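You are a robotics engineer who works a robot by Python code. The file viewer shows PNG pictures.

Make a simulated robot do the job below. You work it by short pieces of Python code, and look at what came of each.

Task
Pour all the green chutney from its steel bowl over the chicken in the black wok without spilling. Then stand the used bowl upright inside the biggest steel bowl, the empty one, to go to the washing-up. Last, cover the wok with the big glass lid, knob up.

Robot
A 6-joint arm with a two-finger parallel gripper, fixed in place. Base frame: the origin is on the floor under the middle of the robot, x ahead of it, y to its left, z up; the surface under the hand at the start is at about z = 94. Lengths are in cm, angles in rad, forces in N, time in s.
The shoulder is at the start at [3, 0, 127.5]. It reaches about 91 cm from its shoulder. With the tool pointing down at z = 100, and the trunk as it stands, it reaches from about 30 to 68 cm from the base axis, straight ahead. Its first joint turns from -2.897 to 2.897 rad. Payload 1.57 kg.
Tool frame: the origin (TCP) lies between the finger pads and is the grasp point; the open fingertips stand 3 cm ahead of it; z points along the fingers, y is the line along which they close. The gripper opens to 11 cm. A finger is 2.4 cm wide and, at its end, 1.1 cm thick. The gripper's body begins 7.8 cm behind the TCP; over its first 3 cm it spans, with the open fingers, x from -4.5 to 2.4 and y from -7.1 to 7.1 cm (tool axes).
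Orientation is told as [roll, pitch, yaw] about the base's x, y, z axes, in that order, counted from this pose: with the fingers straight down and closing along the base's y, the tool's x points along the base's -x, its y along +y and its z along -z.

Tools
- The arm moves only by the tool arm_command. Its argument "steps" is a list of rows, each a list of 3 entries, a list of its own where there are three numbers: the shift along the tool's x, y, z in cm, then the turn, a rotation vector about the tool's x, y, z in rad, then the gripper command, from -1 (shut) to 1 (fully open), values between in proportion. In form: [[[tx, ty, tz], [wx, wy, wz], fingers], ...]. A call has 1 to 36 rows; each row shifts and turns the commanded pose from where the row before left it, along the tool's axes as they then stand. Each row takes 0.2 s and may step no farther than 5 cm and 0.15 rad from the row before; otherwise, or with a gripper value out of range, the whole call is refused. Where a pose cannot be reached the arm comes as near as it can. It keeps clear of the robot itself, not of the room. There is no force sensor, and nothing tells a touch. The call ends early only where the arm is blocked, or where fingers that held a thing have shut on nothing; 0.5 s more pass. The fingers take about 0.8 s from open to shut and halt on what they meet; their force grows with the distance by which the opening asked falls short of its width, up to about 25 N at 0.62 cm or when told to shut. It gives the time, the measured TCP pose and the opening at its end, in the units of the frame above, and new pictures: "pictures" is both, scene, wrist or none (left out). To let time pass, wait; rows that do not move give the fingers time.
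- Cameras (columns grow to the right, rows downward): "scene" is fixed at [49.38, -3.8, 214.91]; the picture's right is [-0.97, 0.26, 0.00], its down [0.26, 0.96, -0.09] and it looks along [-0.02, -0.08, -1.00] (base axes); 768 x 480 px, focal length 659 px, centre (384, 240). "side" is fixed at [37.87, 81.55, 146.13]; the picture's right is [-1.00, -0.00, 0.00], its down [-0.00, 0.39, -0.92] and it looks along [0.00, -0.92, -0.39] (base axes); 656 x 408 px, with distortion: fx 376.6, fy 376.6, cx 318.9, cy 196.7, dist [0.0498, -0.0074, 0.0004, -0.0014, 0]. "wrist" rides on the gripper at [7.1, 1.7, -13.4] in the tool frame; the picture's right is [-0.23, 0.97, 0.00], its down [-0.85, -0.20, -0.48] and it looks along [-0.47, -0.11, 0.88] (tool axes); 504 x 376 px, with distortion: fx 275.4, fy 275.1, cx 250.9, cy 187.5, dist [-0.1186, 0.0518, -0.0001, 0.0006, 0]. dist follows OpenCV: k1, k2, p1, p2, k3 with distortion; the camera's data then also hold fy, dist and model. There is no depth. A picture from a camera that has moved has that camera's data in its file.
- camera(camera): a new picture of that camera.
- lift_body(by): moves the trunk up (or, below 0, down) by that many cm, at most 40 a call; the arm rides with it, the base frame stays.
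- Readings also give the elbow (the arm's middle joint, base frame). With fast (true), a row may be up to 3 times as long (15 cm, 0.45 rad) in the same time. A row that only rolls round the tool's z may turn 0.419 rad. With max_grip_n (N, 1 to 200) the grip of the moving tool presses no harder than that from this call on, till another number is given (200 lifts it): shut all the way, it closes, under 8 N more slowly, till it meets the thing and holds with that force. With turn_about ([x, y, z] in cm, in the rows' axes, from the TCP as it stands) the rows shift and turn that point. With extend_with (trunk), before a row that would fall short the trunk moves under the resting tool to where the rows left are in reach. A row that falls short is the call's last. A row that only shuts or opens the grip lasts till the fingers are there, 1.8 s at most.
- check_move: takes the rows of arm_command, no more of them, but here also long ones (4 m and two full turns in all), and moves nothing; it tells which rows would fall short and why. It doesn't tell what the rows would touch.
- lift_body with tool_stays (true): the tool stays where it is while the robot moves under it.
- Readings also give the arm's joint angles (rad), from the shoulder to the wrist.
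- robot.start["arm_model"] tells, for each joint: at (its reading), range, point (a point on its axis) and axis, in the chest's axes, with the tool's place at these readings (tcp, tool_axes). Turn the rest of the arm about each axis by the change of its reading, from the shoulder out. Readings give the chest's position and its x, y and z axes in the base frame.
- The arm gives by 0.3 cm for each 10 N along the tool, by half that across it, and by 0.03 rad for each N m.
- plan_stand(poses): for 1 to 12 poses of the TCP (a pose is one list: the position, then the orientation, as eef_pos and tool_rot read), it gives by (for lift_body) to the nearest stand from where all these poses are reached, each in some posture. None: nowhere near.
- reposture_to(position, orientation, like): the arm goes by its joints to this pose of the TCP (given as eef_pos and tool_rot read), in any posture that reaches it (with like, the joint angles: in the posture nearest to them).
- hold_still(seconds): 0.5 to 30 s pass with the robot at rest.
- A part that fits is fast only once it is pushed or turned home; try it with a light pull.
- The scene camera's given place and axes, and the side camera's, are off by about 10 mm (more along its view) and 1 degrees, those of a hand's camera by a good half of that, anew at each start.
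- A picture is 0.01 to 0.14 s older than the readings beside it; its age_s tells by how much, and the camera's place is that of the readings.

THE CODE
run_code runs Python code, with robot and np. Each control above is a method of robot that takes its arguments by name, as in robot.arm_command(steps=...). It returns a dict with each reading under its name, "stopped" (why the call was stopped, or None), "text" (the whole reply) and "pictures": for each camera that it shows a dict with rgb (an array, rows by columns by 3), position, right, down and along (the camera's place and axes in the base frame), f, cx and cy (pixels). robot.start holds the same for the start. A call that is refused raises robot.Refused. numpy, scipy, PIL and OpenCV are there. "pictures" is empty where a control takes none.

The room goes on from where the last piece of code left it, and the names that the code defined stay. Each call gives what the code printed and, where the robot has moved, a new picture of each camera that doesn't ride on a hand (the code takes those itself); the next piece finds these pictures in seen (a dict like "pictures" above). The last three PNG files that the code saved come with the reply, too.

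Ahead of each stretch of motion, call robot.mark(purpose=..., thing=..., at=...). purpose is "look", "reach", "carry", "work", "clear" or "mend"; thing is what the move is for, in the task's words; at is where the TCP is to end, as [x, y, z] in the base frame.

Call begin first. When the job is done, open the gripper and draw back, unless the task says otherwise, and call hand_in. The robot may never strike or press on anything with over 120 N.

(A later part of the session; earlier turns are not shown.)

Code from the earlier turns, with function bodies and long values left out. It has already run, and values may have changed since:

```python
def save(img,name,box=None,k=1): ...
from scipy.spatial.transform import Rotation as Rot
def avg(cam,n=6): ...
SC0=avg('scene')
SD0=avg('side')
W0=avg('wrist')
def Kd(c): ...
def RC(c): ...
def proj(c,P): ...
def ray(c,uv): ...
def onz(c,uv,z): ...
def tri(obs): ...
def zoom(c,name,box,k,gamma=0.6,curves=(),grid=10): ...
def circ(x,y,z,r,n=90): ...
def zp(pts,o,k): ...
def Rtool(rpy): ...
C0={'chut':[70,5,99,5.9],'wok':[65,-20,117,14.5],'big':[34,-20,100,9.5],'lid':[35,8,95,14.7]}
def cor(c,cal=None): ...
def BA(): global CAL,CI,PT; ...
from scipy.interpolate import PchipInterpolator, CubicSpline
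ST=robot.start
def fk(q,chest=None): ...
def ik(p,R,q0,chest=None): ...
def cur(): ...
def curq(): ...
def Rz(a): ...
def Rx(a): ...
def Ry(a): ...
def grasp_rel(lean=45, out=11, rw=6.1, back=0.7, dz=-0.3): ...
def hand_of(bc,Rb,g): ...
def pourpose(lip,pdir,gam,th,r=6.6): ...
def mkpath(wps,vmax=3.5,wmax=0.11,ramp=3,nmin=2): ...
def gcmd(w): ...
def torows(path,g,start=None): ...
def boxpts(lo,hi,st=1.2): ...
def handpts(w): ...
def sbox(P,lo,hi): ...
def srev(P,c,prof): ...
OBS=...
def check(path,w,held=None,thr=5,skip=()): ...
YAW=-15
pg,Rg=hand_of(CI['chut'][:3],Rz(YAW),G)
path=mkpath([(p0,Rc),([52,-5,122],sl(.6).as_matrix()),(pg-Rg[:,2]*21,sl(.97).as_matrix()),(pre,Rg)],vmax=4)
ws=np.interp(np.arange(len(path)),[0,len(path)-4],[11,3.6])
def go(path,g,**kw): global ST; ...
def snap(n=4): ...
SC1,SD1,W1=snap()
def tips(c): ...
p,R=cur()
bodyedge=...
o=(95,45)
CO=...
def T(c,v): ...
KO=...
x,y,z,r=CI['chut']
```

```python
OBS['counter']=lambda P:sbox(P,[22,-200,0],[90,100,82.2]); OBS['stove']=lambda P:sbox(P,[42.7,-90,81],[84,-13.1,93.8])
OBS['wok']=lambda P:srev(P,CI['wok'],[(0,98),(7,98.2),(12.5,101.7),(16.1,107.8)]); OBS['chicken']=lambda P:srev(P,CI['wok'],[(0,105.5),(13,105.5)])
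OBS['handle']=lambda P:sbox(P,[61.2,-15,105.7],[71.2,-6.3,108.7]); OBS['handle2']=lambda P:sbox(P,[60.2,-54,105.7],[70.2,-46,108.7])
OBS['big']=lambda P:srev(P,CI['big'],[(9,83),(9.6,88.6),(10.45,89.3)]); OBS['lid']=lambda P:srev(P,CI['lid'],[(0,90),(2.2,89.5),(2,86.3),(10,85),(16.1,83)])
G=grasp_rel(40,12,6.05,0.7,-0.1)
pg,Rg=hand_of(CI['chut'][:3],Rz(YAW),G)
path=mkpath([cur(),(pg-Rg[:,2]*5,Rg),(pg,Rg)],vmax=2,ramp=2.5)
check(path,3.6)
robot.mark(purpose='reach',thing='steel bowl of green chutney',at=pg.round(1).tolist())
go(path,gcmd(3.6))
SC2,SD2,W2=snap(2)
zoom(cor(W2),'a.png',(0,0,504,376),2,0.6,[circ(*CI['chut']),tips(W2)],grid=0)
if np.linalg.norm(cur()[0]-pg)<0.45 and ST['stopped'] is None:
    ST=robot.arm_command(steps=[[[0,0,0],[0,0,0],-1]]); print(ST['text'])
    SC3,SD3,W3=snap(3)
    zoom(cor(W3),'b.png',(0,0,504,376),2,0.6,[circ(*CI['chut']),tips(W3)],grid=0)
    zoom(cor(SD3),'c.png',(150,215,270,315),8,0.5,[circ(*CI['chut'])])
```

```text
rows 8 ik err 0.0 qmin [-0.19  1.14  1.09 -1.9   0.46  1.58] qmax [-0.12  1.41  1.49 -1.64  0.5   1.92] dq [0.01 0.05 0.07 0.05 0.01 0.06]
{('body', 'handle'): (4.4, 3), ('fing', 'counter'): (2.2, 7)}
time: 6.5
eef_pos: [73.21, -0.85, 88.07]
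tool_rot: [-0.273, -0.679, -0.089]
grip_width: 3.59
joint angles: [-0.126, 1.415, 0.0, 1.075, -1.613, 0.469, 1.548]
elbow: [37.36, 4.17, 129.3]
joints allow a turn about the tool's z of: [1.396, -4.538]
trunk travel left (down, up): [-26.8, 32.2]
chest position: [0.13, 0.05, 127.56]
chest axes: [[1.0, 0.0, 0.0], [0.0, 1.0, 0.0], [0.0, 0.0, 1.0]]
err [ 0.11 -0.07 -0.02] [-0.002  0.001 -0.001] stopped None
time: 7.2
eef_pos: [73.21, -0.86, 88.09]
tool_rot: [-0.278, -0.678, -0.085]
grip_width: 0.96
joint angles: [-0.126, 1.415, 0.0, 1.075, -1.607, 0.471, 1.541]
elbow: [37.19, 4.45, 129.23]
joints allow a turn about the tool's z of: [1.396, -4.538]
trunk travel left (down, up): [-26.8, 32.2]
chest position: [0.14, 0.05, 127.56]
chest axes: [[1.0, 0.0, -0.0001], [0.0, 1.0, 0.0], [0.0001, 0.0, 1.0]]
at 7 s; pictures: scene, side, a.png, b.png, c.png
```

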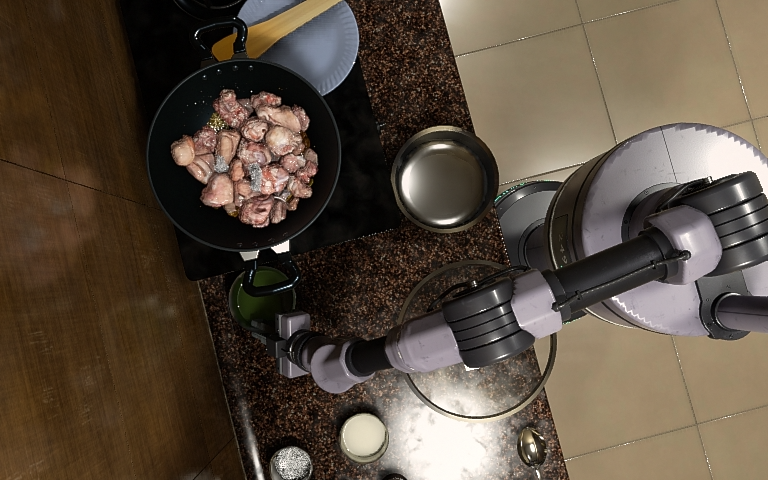

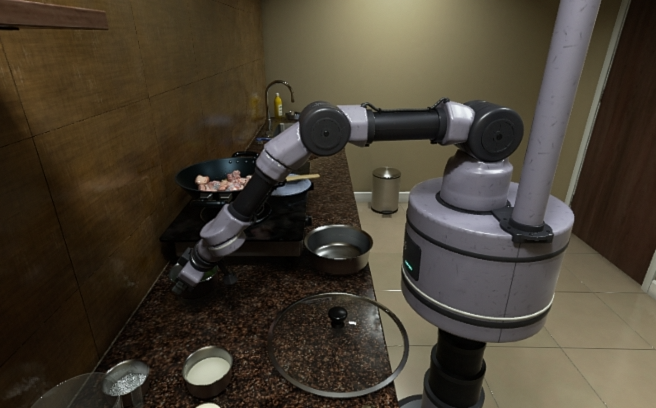

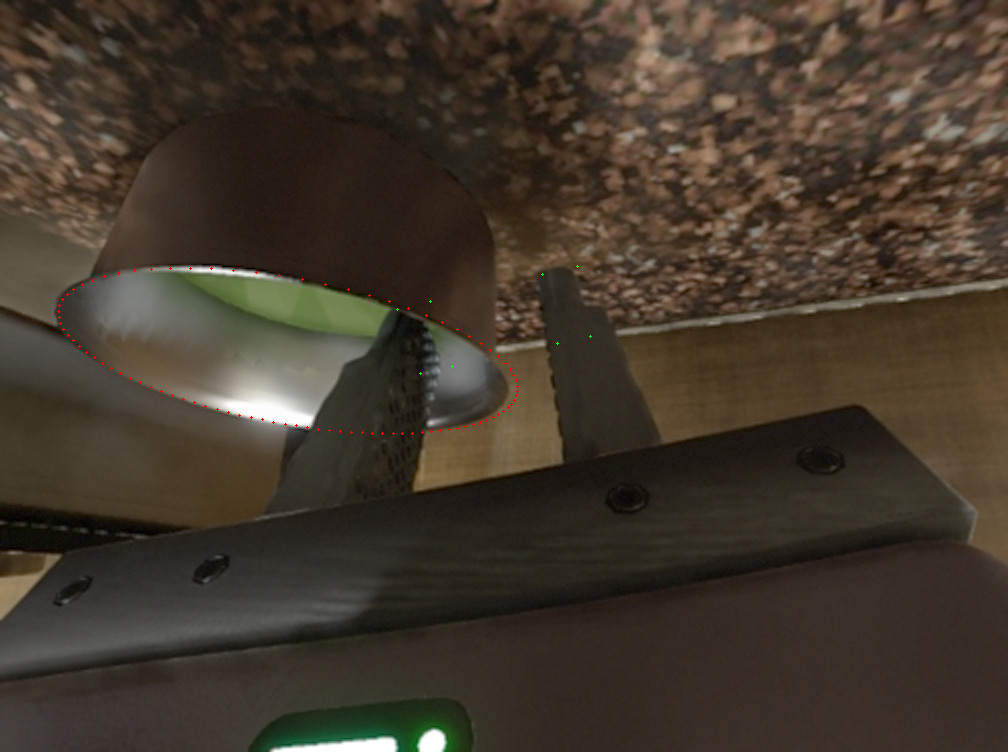

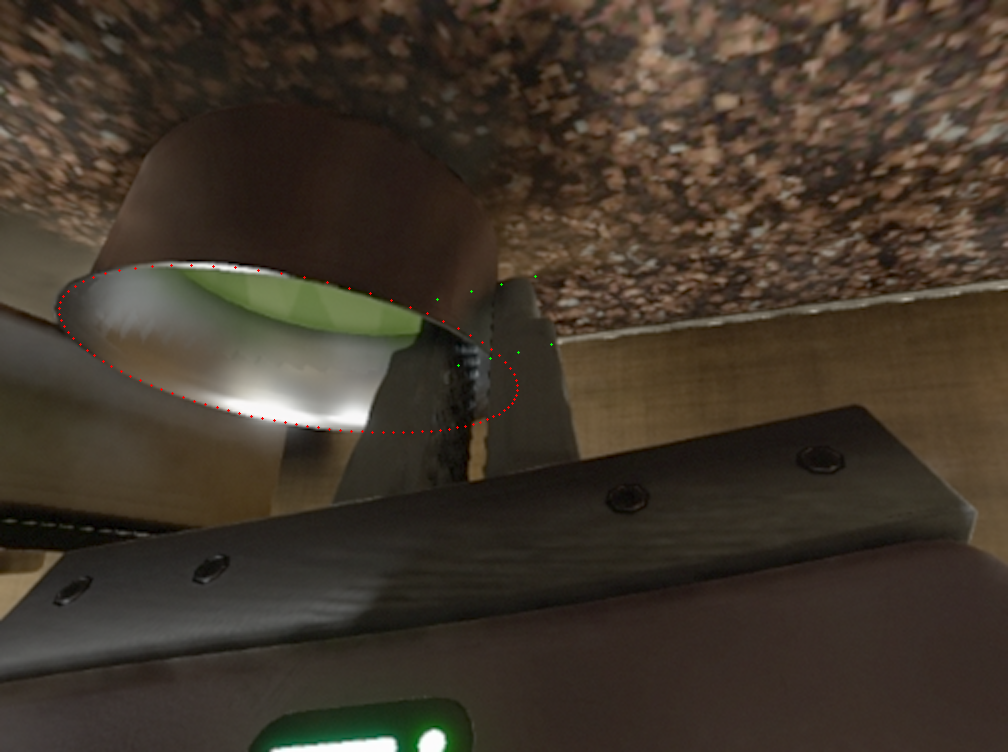

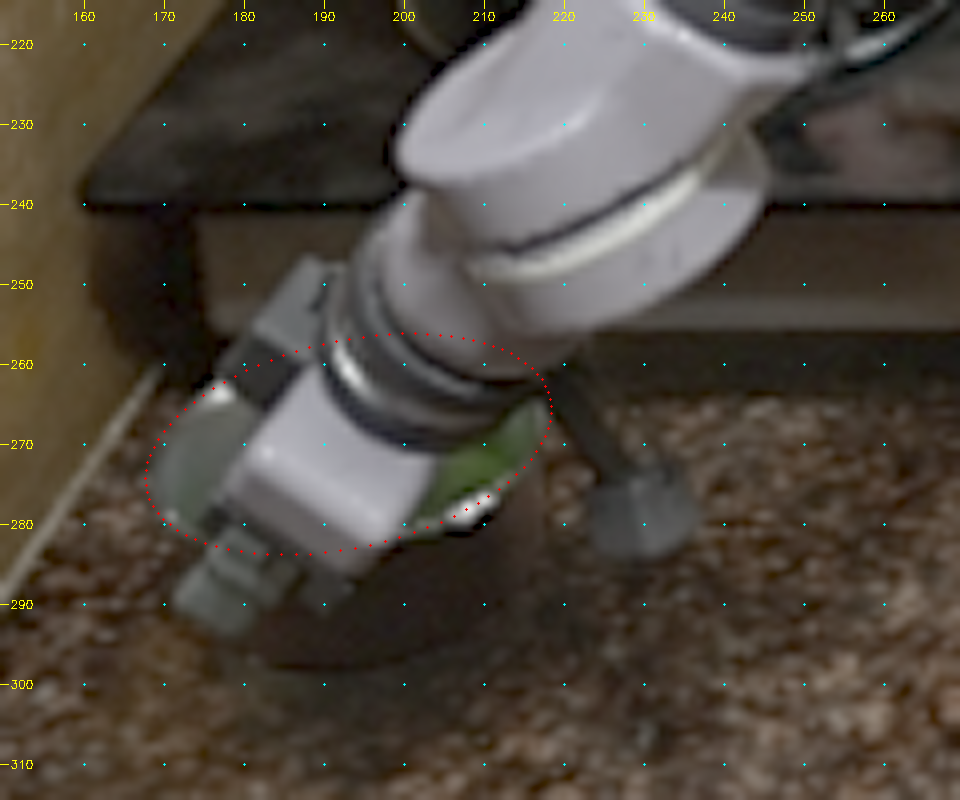

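```python
p,R=cur(); bc=CI['chut'][:3].copy(); Rb=Rz(YAW)
G=(Rb.T@(p-bc),Rb.T@R)
BOWL=np.concatenate([circ(0,0,0,6.45,36),circ(0,0,-2.5,5.85,24),circ(0,0,-5,5.7,24),circ(0,0,-6,4.8,24)])
def heldpts(G,B=BOWL): return (B-G[0])@G[1]
def bowlnow(c=None):
    p,R=cur() if c is None else c['tool']; Rb=R@G[1].T; return p-Rb@G[0],Rb
def rimnow(c=None):
    b,Rb=bowlnow(c); return circ(0,0,0,6.45)@Rb.T+b
path=mkpath([cur(),hand_of(bc+[-.1,.6,2],Rb,G),hand_of(bc+[-1.2,4.2,5.5],Rb,G),hand_of(np.array([68.5,1.3,98.5]),Rb,G)],vmax=1.8,ramp=3)
check(path,1,heldpts(G))
robot.mark(purpose='carry',thing='steel bowl of green chutney',at=[70,-16.5,118])
go(path,-1)
SC4,SD4,W4=snap(3)
zoom(cor(W4),'a.png',(0,0,504,376),2,0.6,[rimnow(),tips(W4)],grid=0)
```

```text
rows 11 ik err 0.0 qmin [-0.28  1.11  1.09 -1.62  0.47  1.53] qmax [-0.13  1.4   1.38 -1.54  0.58  1.56] dq [0.02 0.04 0.04 0.01 0.02 0.01]
{('fing', 'counter'): (2.8, 0), ('held', 'counter'): (0.3, 0), ('held', 'stove'): (-0.1, 0), ('body', 'handle'): (4.3, 2)}
time: 9.7
eef_pos: [69.42, 7.31, 98.26]
tool_rot: [-0.268, -0.679, -0.092]
grip_width: 0.95
joint angles: [-0.281, 1.11, 0.0, 1.381, -1.539, 0.574, 1.55]
elbow: [34.0, 9.27, 139.57]
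joints allow a turn about the tool's z of: [1.396, -4.538]
trunk travel left (down, up): [-26.8, 32.2]
chest position: [0.15, 0.06, 127.56]
chest axes: [[1.0, 0.0, -0.0002], [0.0, 1.0, -0.0001], [0.0002, 0.0001, 1.0]]
err [-0.08  0.06 -0.14] [ 0.008 -0.002 -0.001] stopped None
at 10 s; pictures: scene, side, a.png
```

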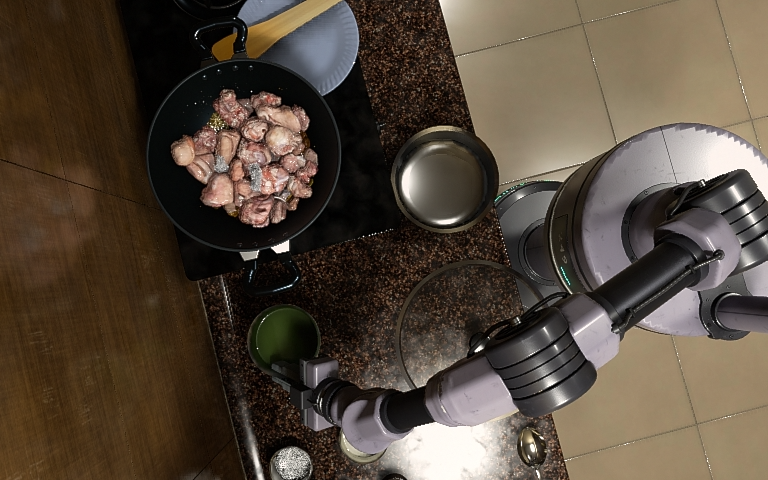

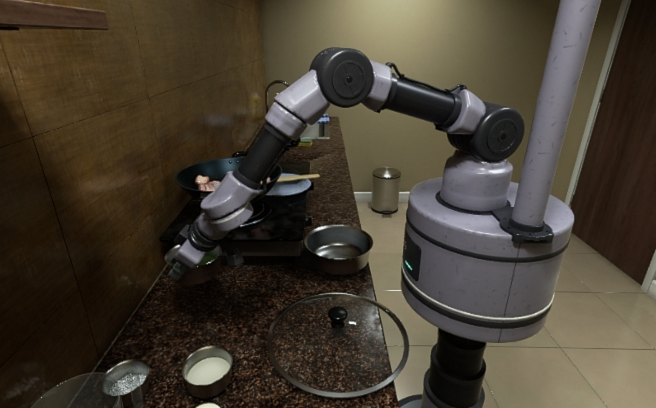

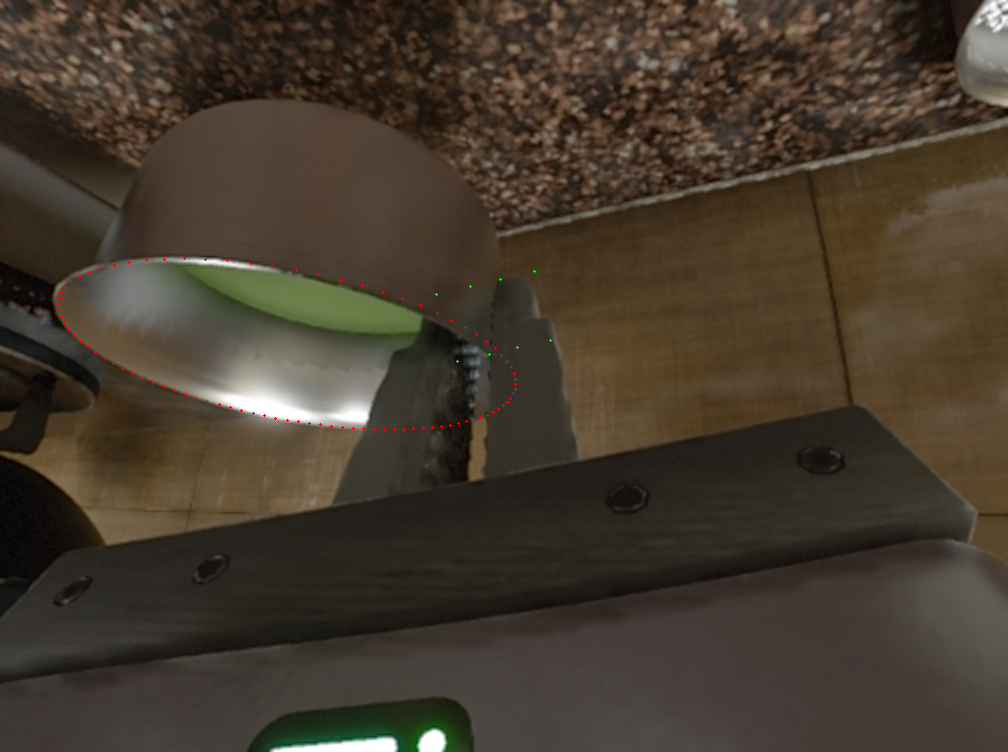

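```python
sc,sd,w0=cor(SC0),cor(SD0),cor(W0)
print('chicken',tri([(sc,zp((190,580),(135,5),4)[0]),(sd,zp((335,312),(160,140),8)[0])]),tri([(sc,zp((580,540),(135,5),4)[0]),(sd,zp((735,345),(160,140),8)[0]),(w0,zp((365,685),(170,0),4)[0])]),onz(sc,[(253,158)],103.5))
PD,GAM=-116,30
def pp(th,lip=(65.0,-27.6)):
    z=PchipInterpolator([0,20,40,60,80,95,140],[115.8,114.2,112.2,110.8,109.8,109.8,111.5])(th)
    return hand_of(*pourpose([lip[0],lip[1],z],PD,GAM,th,6.45),G)
carry=mkpath([cur(),hand_of(np.array([66.5,3.8,108]),Rz(-17),G),hand_of(np.array([65.5,1.5,116.5]),Rz(-22),G),hand_of(np.array([66,-8,118.7]),Rz(-36),G),pp(4),pp(20)],vmax=2.6,wmax=0.08,ramp=3)
check(carry,1,heldpts(G))
qs=check([pp(t) for t in range(20,136,5)],1,heldpts(G),thr=8); print(qs.round(2)[::2])
```

```text
chicken (array([ 76.12760744, -34.44399474, 104.08028327]), [array([ 0.1, -0.1]), array([-0.1, -0. ])]) (array([ 59.6283761 , -32.04592822, 103.43731279]), [array([ 0.8, -0.3]), array([0.3, 0.3]), array([0.3, 1.3])]) [[ 64.93000477 -30.07163487 103.5       ]]
rows 25 ik err 0.0 qmin [-0.34  0.74  0.77 -1.54  0.58  0.75] qmax [ 0.16  1.1   1.47 -0.69  1.25  1.56] dq [0.04 0.06 0.11 0.09 0.06 0.07]
{('held', 'handle'): (2.0, 18), ('held', 'wok'): (3.0, 18), ('held', 'chicken'): (3.6, 22)}
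rows 24 ik err 0.0 qmin [ 0.16  0.83  0.48 -0.69  0.85 -0.47] qmax [0.88 1.54 1.11 1.16 1.94 0.75] dq [0.04 0.09 0.11 0.15 0.08 0.11]
{('fing', 'wok'): (7.4, 0), ('fing', 'handle'): (7.5, 0), ('held', 'wok'): (4.5, 0), ('held', 'chicken'): (3.2, 4), ('held', 'handle'): (3.2, 0), ('body', 'wok'): (2.3, 23), ('body', 'chicken'): (5.2, 23), ('body', 'handle2'): (5.8, 23)}
[[ 0.16  0.95  0.92 -0.69  1.04  0.75]
 [ 0.23  0.88  0.99 -0.43  0.93  0.66]
 [ 0.31  0.85  1.05 -0.14  0.86  0.49]
 [ 0.4   0.83  1.09  0.16  0.86  0.28]
 [ 0.49  0.83  1.11  0.42  0.91  0.07]
 [ 0.57  0.86  1.1   0.62  1.02 -0.12]
 [ 0.65  0.92  1.08  0.76  1.16 -0.26]
 [ 0.72  0.99  1.03  0.86  1.32 -0.36]
 [ 0.78  1.08  0.96  0.92  1.48 -0.43]
 [ 0.82  1.19  0.87  0.98  1.64 -0.46]
 [ 0.86  1.31  0.75  1.04  1.78 -0.47]
 [ 0.88  1.45  0.59  1.11  1.9  -0.43]]
at 10 s; pictures: none, as the robot has not moved
```

```python
def pp(th,lip=(65.0,-27.8)):
    z=PchipInterpolator([0,20,40,60,80,95,140],[117.5,114.7,112.2,110.6,109.6,109.7,112])(th)
    return hand_of(*pourpose([lip[0],lip[1],z],PD,GAM,th,6.45),G)
carry=mkpath([cur(),hand_of(np.array([66.5,3.8,108]),Rz(-17),G),hand_of(np.array([65.3,1.5,116.5]),Rz(-22),G),hand_of(np.array([65.5,-8,119]),Rz(-36),G),pp(5,(64.4,-26.5)),pp(20)],vmax=2.6,wmax=0.08,ramp=3)
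check(carry,1,heldpts(G))
print(robot.check_move(steps=torows(carry,-1))['text'])
robot.mark(purpose='carry',thing='steel bowl of green chutney',at=carry[-1][0].round(1).tolist())
go(carry,-1)
SC5,SD5,W5=snap(3)
zoom(cor(W5),'a.png',(0,0,504,376),3,0.6,[rimnow(),circ(*CI['wok'],180)],grid=20)
```

```text
rows 24 ik err 0.0 qmin [-0.34  0.73  0.83 -1.54  0.58  0.74] qmax [ 0.16  1.1   1.48 -0.69  1.24  1.56] dq [0.04 0.05 0.11 0.1  0.06 0.07]
{('held', 'handle'): (3.0, 18), ('held', 'wok'): (4.0, 18), ('held', 'chicken'): (4.1, 23)}
every row is in reach
time: 14.9
eef_pos: [72.07, -18.65, 118.97]
tool_rot: [0.1, -0.531, -1.021]
grip_width: 0.95
joint angles: [0.155, 0.937, 0.0, 0.911, -0.7, 1.051, 0.75]
elbow: [32.39, -4.71, 144.86]
joints allow a turn about the tool's z of: [2.269, -3.665]
trunk travel left (down, up): [-26.8, 32.2]
chest position: [0.16, 0.02, 127.56]
chest axes: [[1.0, 0.0, -0.0003], [0.0, 1.0, 0.0002], [0.0003, -0.0002, 1.0]]
err [-0.11  0.14  0.28] [-0.008 -0.003 -0.004] stopped None
at 16 s; pictures: scene, side, a.png
```

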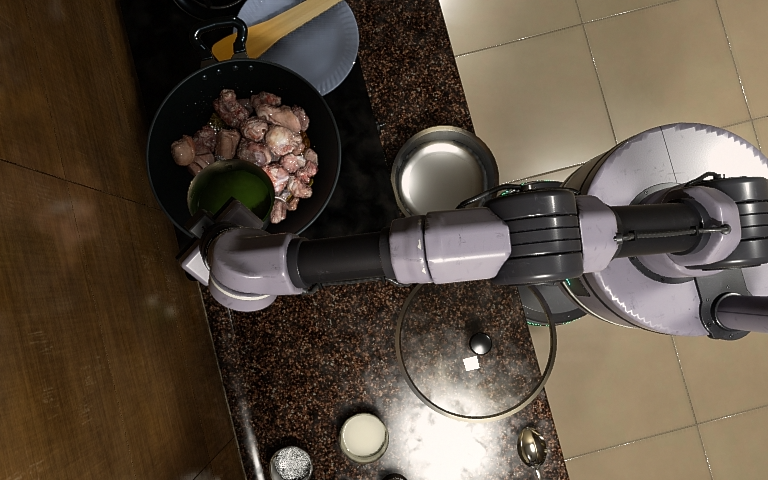

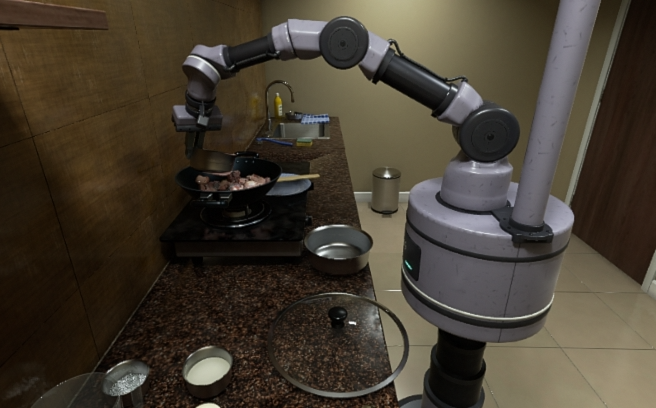

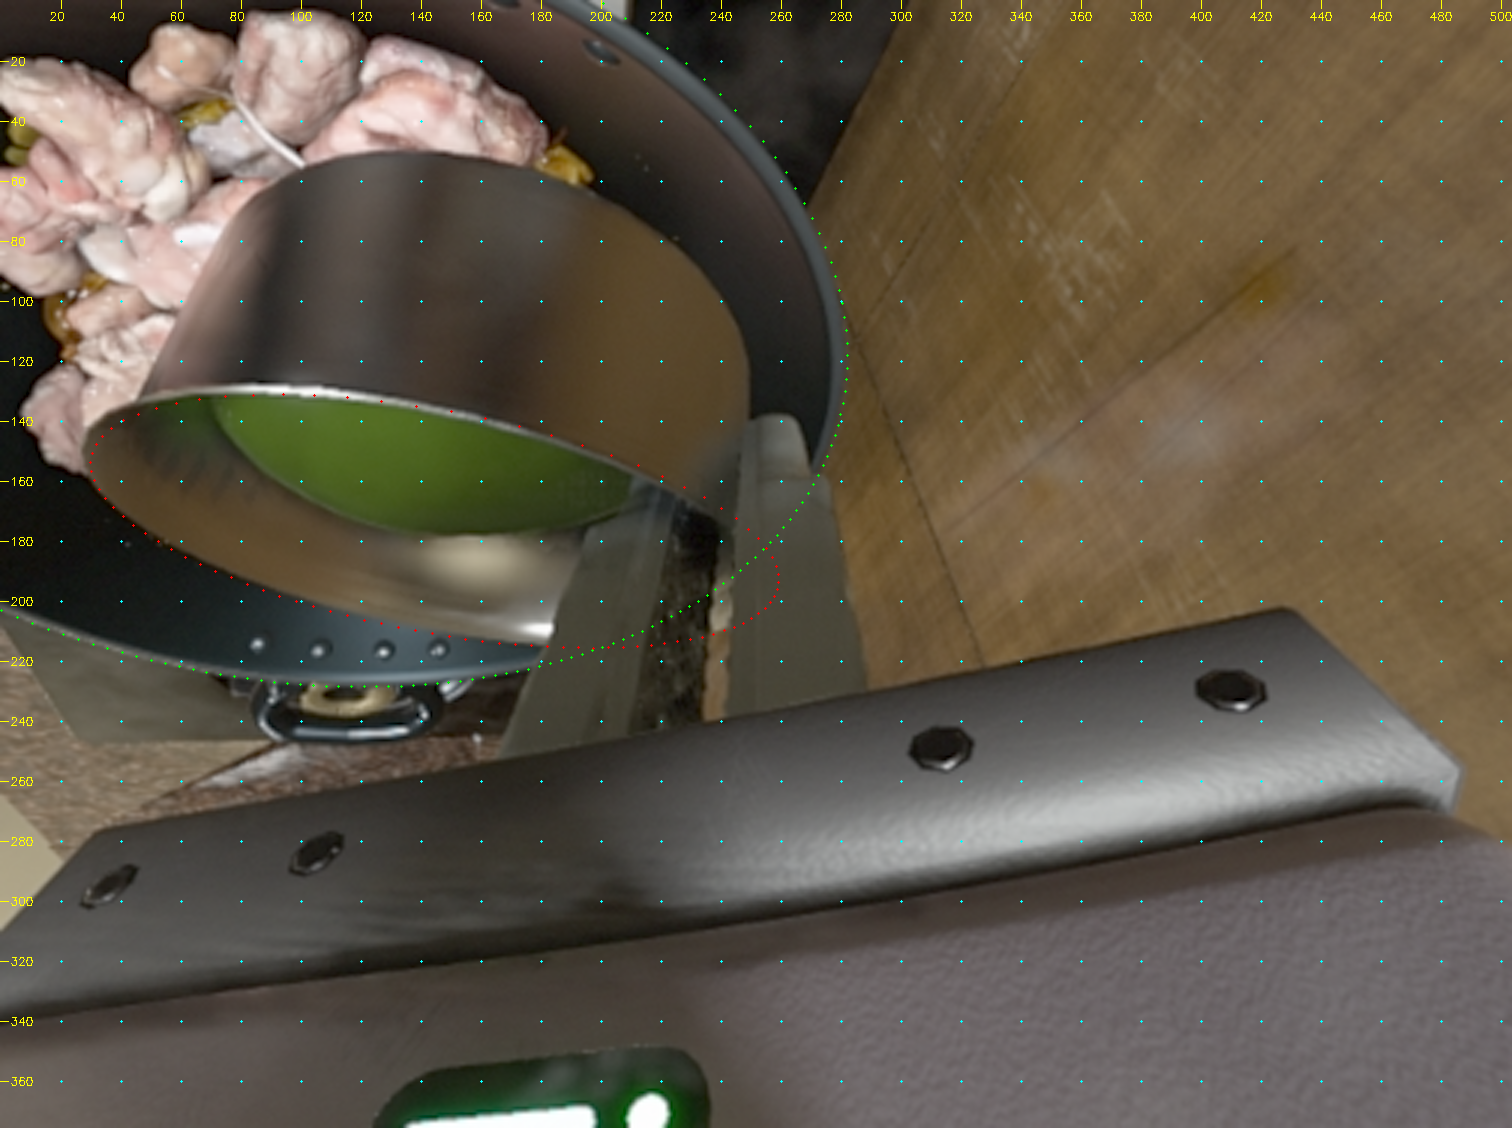

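```python
v=np.r_[1.2,2.5,3.2,3.2,3.2,np.full(19,2.5),np.full(8,3.3),2.8,2,1]; ths=20+np.cumsum(v)/v.sum()*92
path=[pp(t) for t in ths]
robot.mark(purpose='work',thing='pour green chutney over the chicken in the black wok',at=path[-1][0].round(1).tolist())
go(path,-1)
SC6,SD6,W6=snap(1)
zoom(cor(W6),'a.png',(0,0,504,376),2,0.6,[rimnow()],grid=0)
zoom(cor(SD6),'b.png',(160,90,330,230),6,0.6,grid=0)
zoom(cor(SC6),'c.png',(135,5,355,300),3,0.6,grid=0)
```

```text
time: 23.1
eef_pos: [65.42, -32.83, 121.24]
tool_rot: [1.399, 0.504, -1.031]
grip_width: 0.9
joint angles: [0.829, 1.22, 0.0, 0.82, 0.986, 1.672, -0.45]
elbow: [25.69, -24.69, 136.09]
joints allow a turn about the tool's z of: [3.316, -2.443]
trunk travel left (down, up): [-26.8, 32.2]
chest position: [0.14, 0.06, 127.56]
chest axes: [[1.0, 0.0, -0.0001], [0.0, 1.0, -0.0001], [0.0001, 0.0001, 1.0]]
err [ 0.09  0.01 -0.03] [0.002 0.002 0.006] stopped None
at 23 s; pictures: scene, side, a.png, b.png, c.png
```

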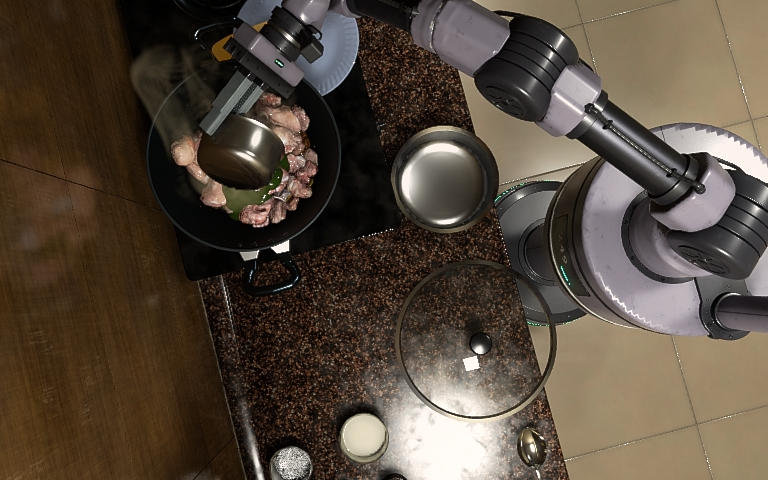

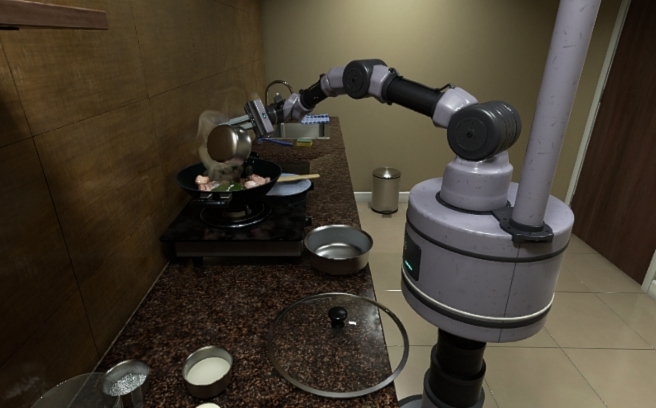

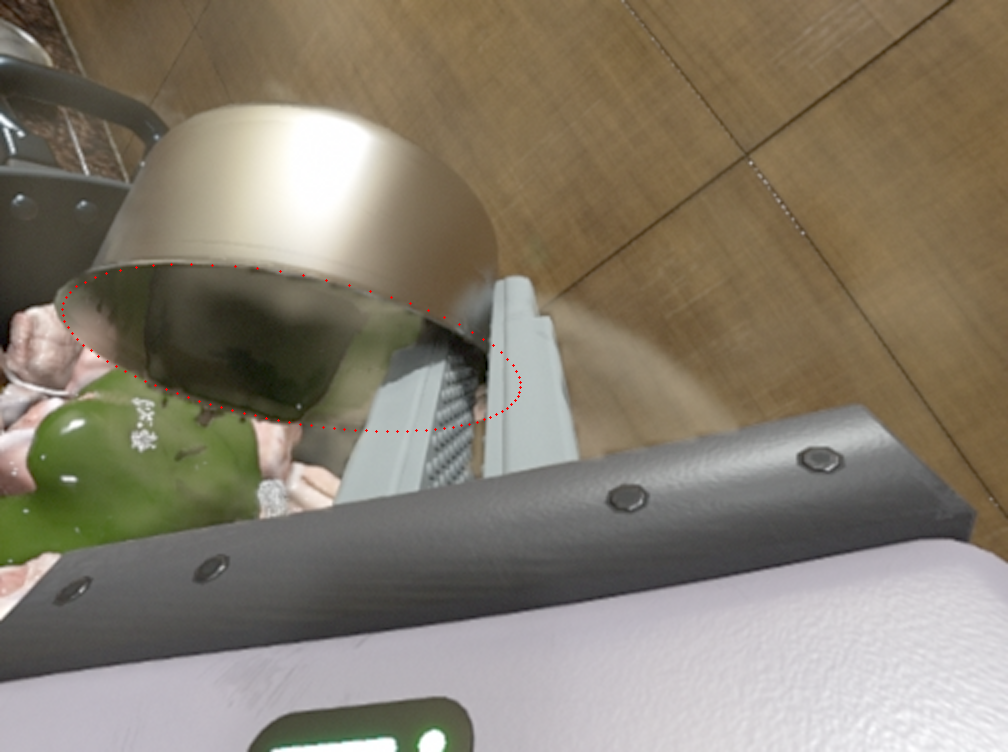

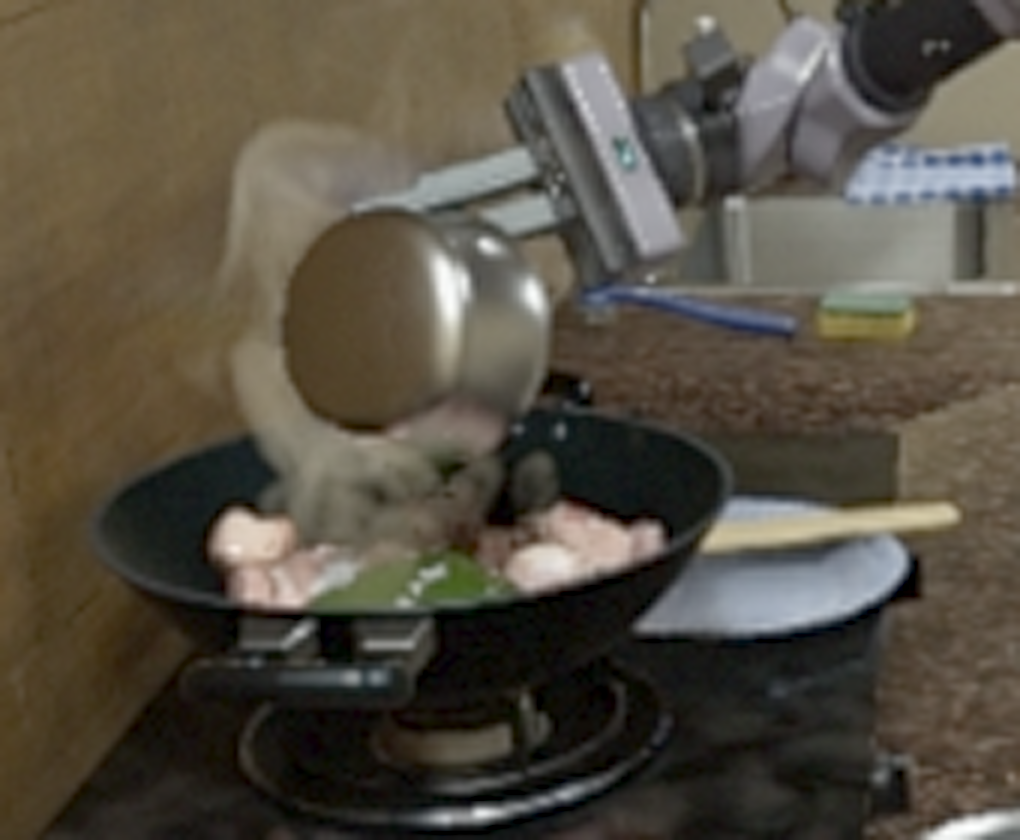

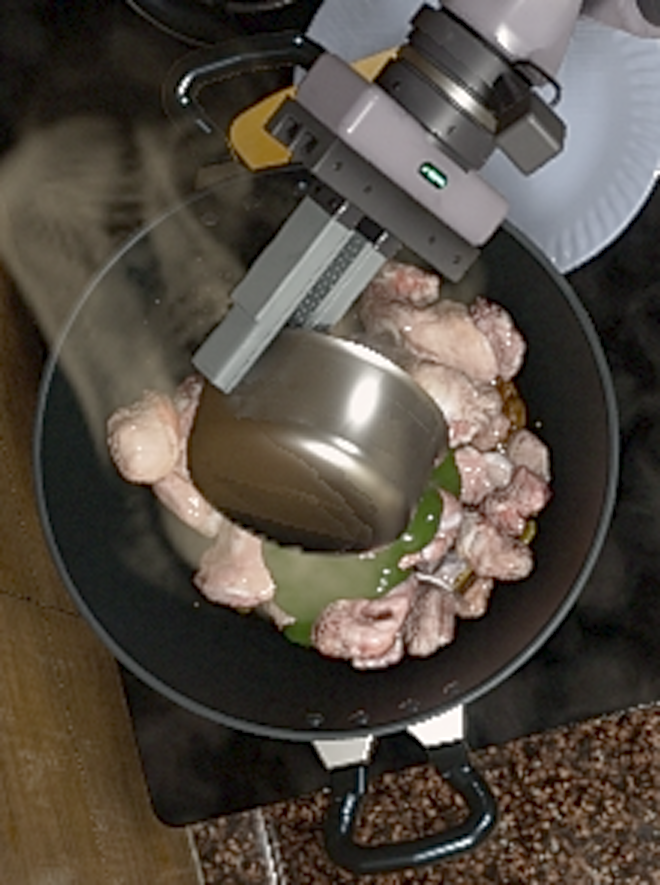

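```python
path=[pp(t) for t in [113.5,117,121,125,127.5,128.5]]
robot.mark(purpose='work',thing='pour the last of the green chutney into the wok',at=path[-1][0].round(1).tolist())
go(path,-1)
a=robot.camera(camera='wrist')['pictures']['wrist']; zoom(a,'c.png',(0,30,280,300),3,0.6,grid=0)
ST=robot.hold_still(seconds=3)
SC7,SD7,W7=snap(1)
zoom(cor(W7),'a.png',(0,30,280,300),3,0.6,grid=0)
zoom(cor(SD7),'b.png',(160,90,330,230),6,0.6,grid=0)
```

```text
time: 25.1
eef_pos: [63.89, -35.53, 120.36]
tool_rot: [1.702, 0.641, -0.872]
grip_width: 0.9
joint angles: [0.876, 1.428, 0.0, 0.607, 1.098, 1.883, -0.428]
elbow: [25.04, -26.64, 128.87]
joints allow a turn about the tool's z of: [3.316, -2.443]
trunk travel left (down, up): [-26.8, 32.2]
chest position: [0.14, 0.03, 127.56]
chest axes: [[1.0, 0.0, -0.0001], [0.0, 1.0, 0.0001], [0.0001, -0.0001, 1.0]]
err [-0.14 -0.02 -0.15] [ 0.001 -0.001 -0.   ] stopped None
at 29 s; pictures: scene, side, c.png, a.png, b.png
```

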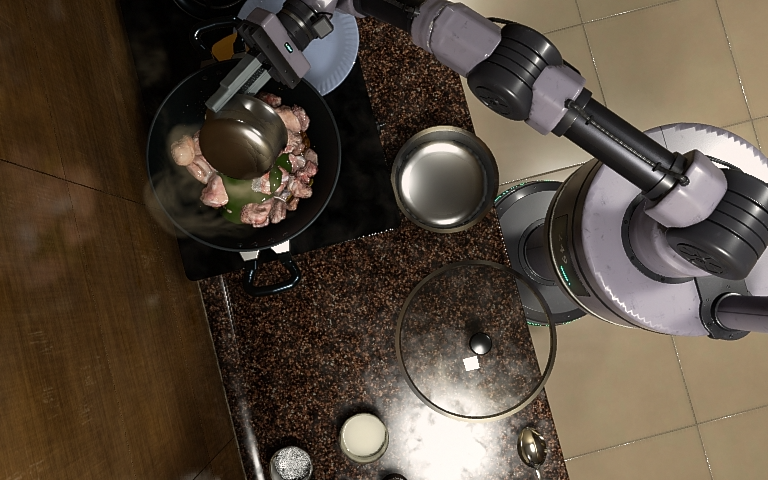

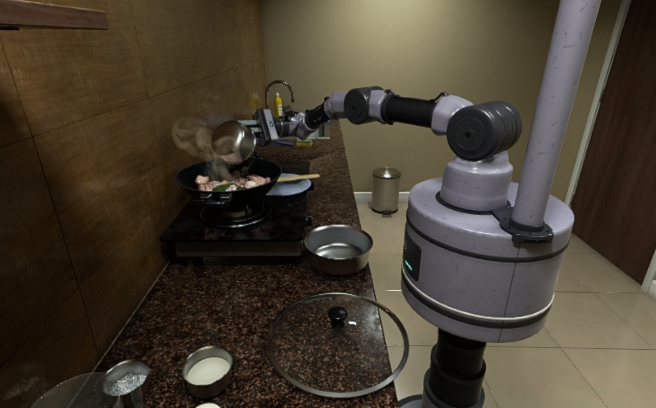

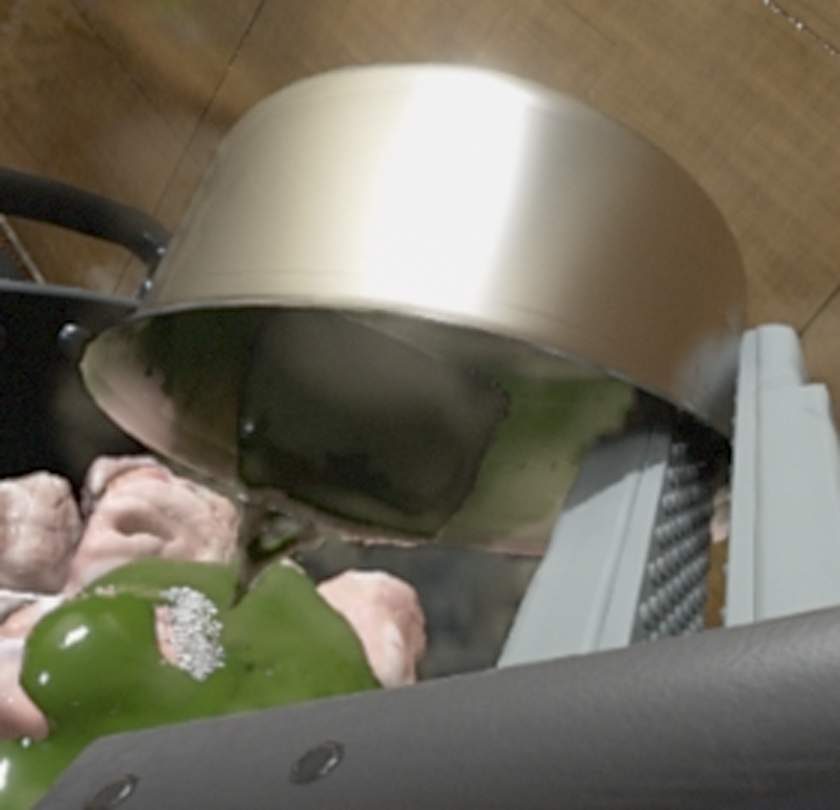

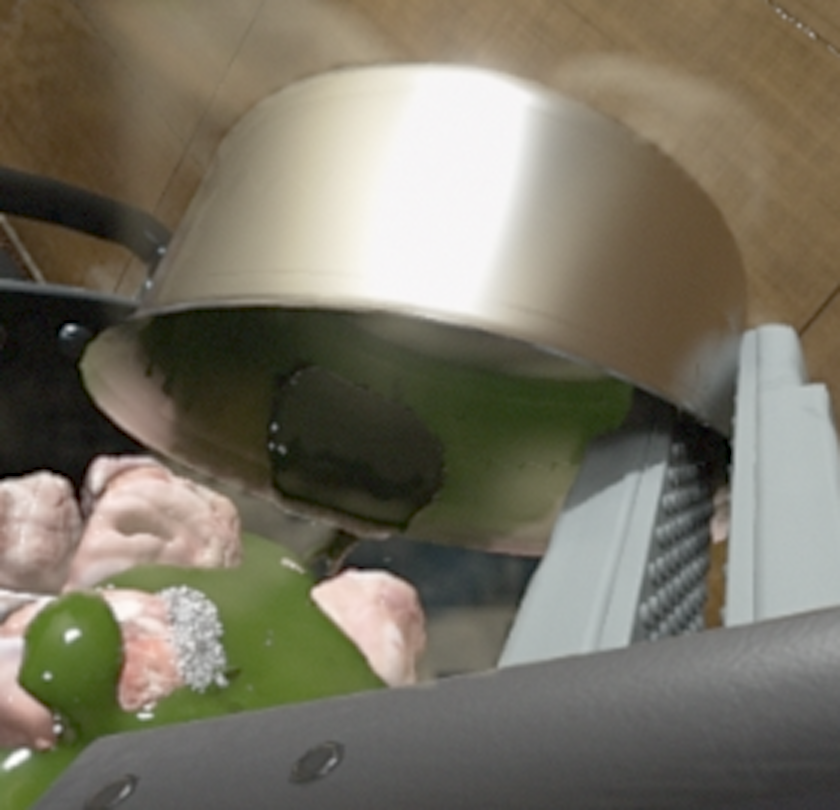

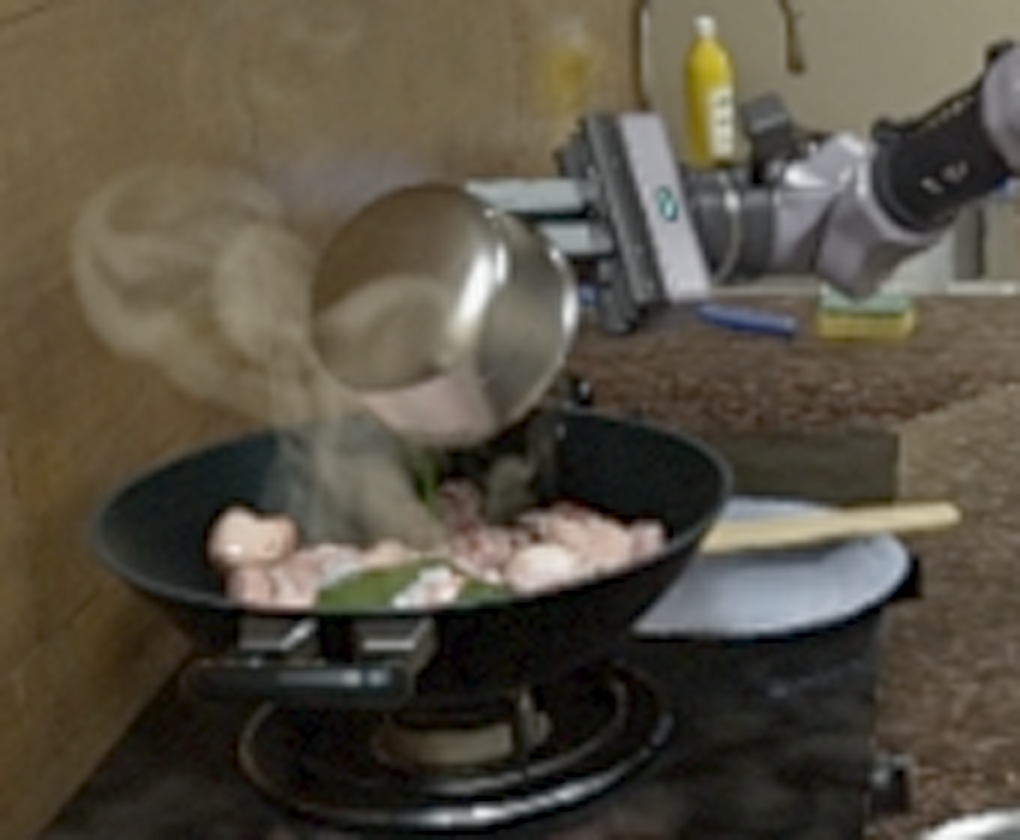

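```python
ST=robot.hold_still(seconds=5)
SC7,SD7,W7=snap(1)
zoom(cor(W7),'a.png',(0,30,280,300),3,0.6,grid=0)
zoom(cor(SD7),'b.png',(160,90,330,230),6,0.6,grid=0)
```

```text
at 36 s; pictures: scene, side, a.png, b.png
```

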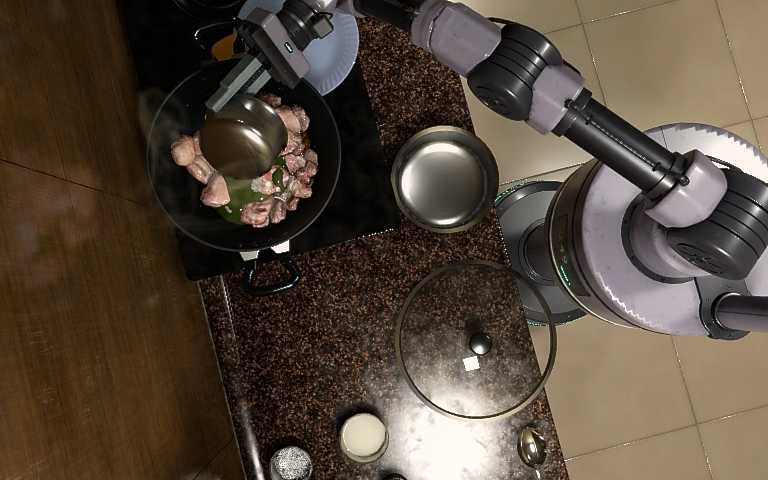

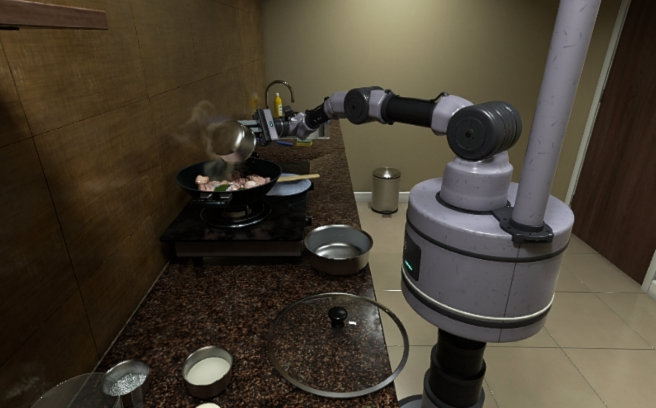

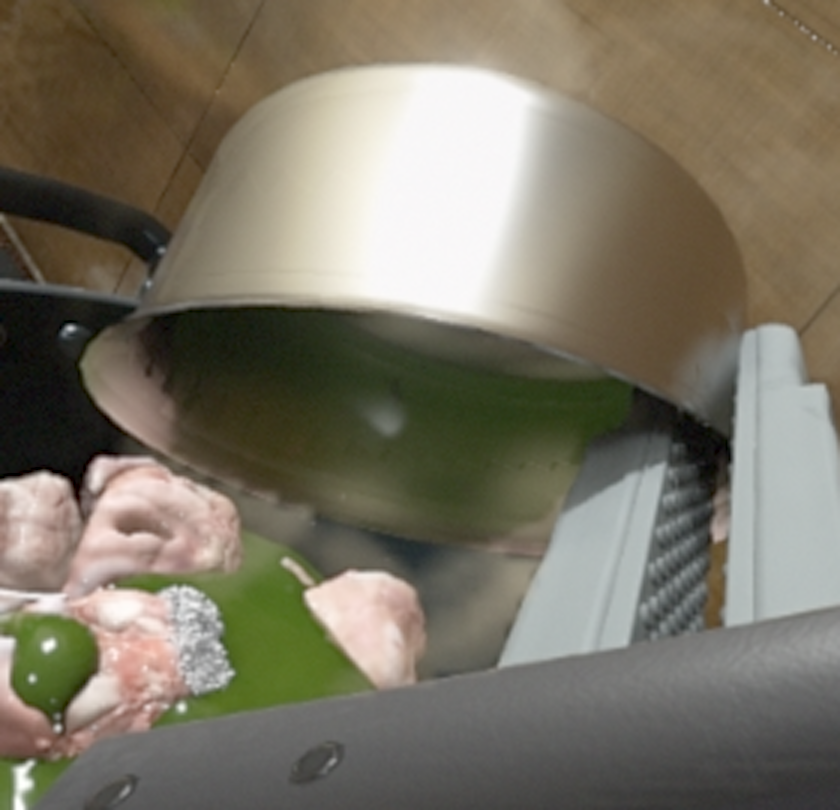

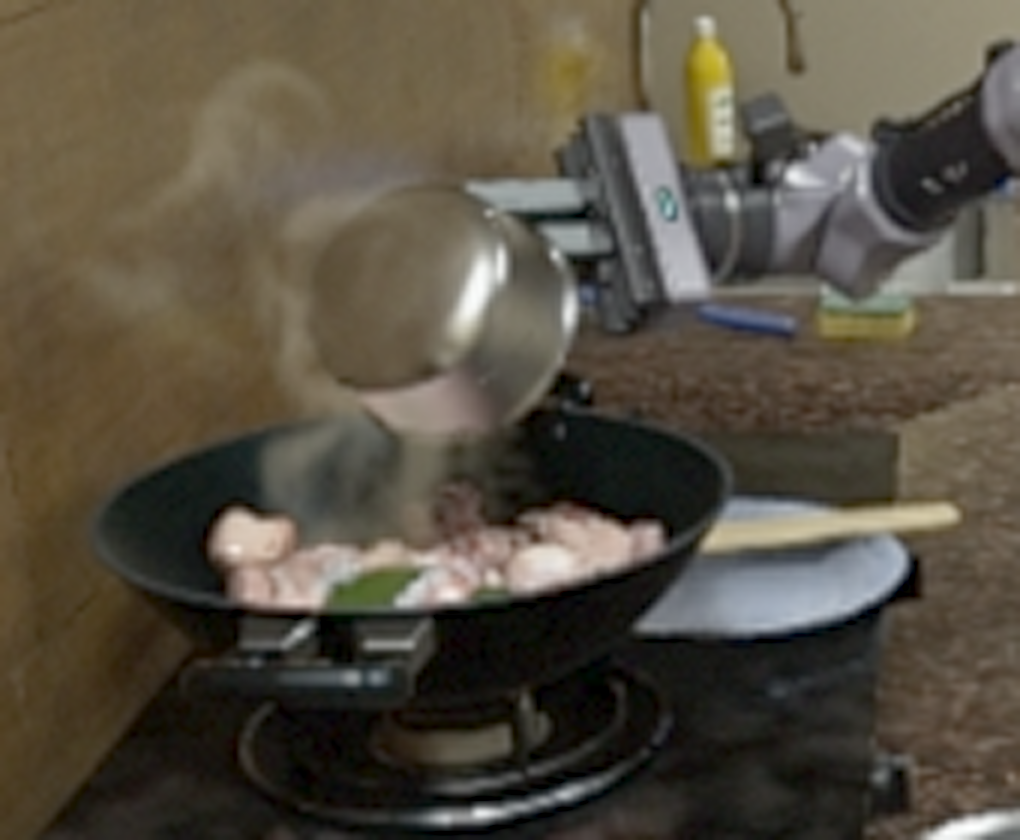

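```python
BIG=CI['big']
for yw in (-52,-58,-64):
    er=Rz(yw)@np.array([0,1.,0]); tc=np.r_[BIG[:2],88.4]-0.8*er
    wps=[cur(),pp(105),hand_of(*pourpose([63.5,-27.8,111.3],PD,GAM,75,6.45),G),hand_of(*pourpose([59,-27.5,113.8],PD-3,GAM,40,6.45),G),
      hand_of(*pourpose([49,-26.5,115.5],PD-5,GAM,12,6.45),G),hand_of(np.array([39,-20.4,111]),Rz(yw-3),G),hand_of(tc+[1.2,0,14],Rz(yw),G),hand_of(tc+[0,0,8.5],Rz(yw),G)]
    path=mkpath(wps,vmax=3.2,wmax=0.11)
    qs=check(path,1,heldpts(G)); 
    qs2=check(path[::3]+mkpath([path[-1],hand_of(tc,Rz(yw),G)]),3,heldpts(G)); print(qs2[-1].round(2))
```

```text
rows 32 ik err 0.0 qmin [ 0.04  0.46  0.63 -2.46  0.73 -0.46] qmax [0.88 1.41 2.47 1.09 1.88 2.78] dq [0.05 0.1  0.12 0.2  0.1  0.2 ]
{('body', 'wok'): (4.3, 0), ('held', 'chicken'): (4.4, 4), ('held', 'wok'): (1.5, 21), ('fing', 'wok'): (4.8, 22), ('fing', 'stove'): (3.8, 31), ('held', 'stove'): (4.9, 29), ('held', 'big'): (4.5, 31)}
rows 17 ik err 0.0 qmin [ 0.04  0.46  0.63 -2.58  0.73 -0.45] qmax [0.88 1.41 2.45 1.09 1.88 2.89] dq [0.16 0.27 0.35 0.59 0.28 0.56]
{('body', 'wok'): (4.3, 0), ('held', 'chicken'): (4.5, 1), ('held', 'wok'): (1.5, 7), ('fing', 'wok'): (4.9, 7), ('fing', 'stove'): (2.4, 13), ('held', 'big'): (2.3, 16), ('fing', 'big'): (0.0, 16), ('held', 'stove'): (4.5, 16), ('held', 'counter'): (0.2, 16), ('fing', 'counter'): (2.5, 16), ('body', 'big'): (2.9, 16), ('body', 'stove'): (4.5, 16)}
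[ 0.07  1.17  2.29 -2.58  1.06  2.89]
rows 32 ik err 0.0 qmin [ 0.04  0.49  0.63 -2.29  0.73 -0.46] qmax [0.88 1.41 2.41 1.09 1.88 2.73] dq [0.05 0.1  0.11 0.2  0.1  0.19]
{('body', 'wok'): (4.3, 0), ('held', 'chicken'): (4.4, 4), ('held', 'wok'): (1.6, 21), ('fing', 'wok'): (4.5, 22), ('fing', 'stove'): (3.6, 31), ('held', 'stove'): (4.9, 29), ('held', 'big'): (4.5, 31)}
rows 17 ik err 0.0 qmin [ 0.04  0.49  0.63 -2.42  0.73 -0.45] qmax [0.88 1.41 2.39 1.09 1.88 2.87] dq [0.16 0.25 0.32 0.6  0.28 0.54]
{('body', 'wok'): (4.3, 0), ('held', 'chicken'): (4.5, 1), ('held', 'wok'): (1.6, 7), ('fing', 'wok'): (4.9, 7), ('fing', 'stove'): (1.9, 16), ('held', 'big'): (2.3, 16), ('fing', 'big'): (0.0, 16), ('held', 'stove'): (4.5, 13), ('held', 'counter'): (0.2, 16), ('fing', 'counter'): (2.5, 16), ('body', 'stove'): (3.2, 16), ('body', 'big'): (2.9, 16)}
[ 0.05  1.15  2.24 -2.42  0.98  2.87]
rows 32 ik err 0.0 qmin [ 0.04  0.52  0.63 -2.11  0.73 -0.46] qmax [0.88 1.41 2.34 1.09 1.88 2.67] dq [0.05 0.09 0.1  0.2  0.1  0.18]
{('body', 'wok'): (4.3, 0), ('held', 'chicken'): (4.4, 4), ('held', 'wok'): (1.6, 21), ('fing', 'wok'): (4.3, 22), ('fing', 'stove'): (3.5, 31), ('held', 'stove'): (5.0, 29), ('held', 'big'): (4.5, 31)}
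rows 17 ik err 0.0 qmin [ 0.04  0.53  0.63 -2.26  0.73 -0.45] qmax [0.88 1.41 2.33 1.09 1.88 2.83] dq [0.16 0.23 0.28 0.6  0.28 0.5 ]
{('body', 'wok'): (4.3, 0), ('held', 'chicken'): (4.5, 1), ('held', 'wok'): (1.6, 7), ('fing', 'wok'): (4.5, 8), ('fing', 'stove'): (1.5, 16), ('held', 'big'): (2.3, 16), ('fing', 'big'): (0.0, 16), ('held', 'stove'): (4.6, 16), ('body', 'stove'): (2.0, 16), ('held', 'counter'): (0.2, 16), ('fing', 'counter'): (2.5, 16), ('body', 'big'): (2.9, 16)}
[ 0.05  1.15  2.18 -2.26  0.92  2.83]
at 36 s; pictures: none, as the robot has not moved
```

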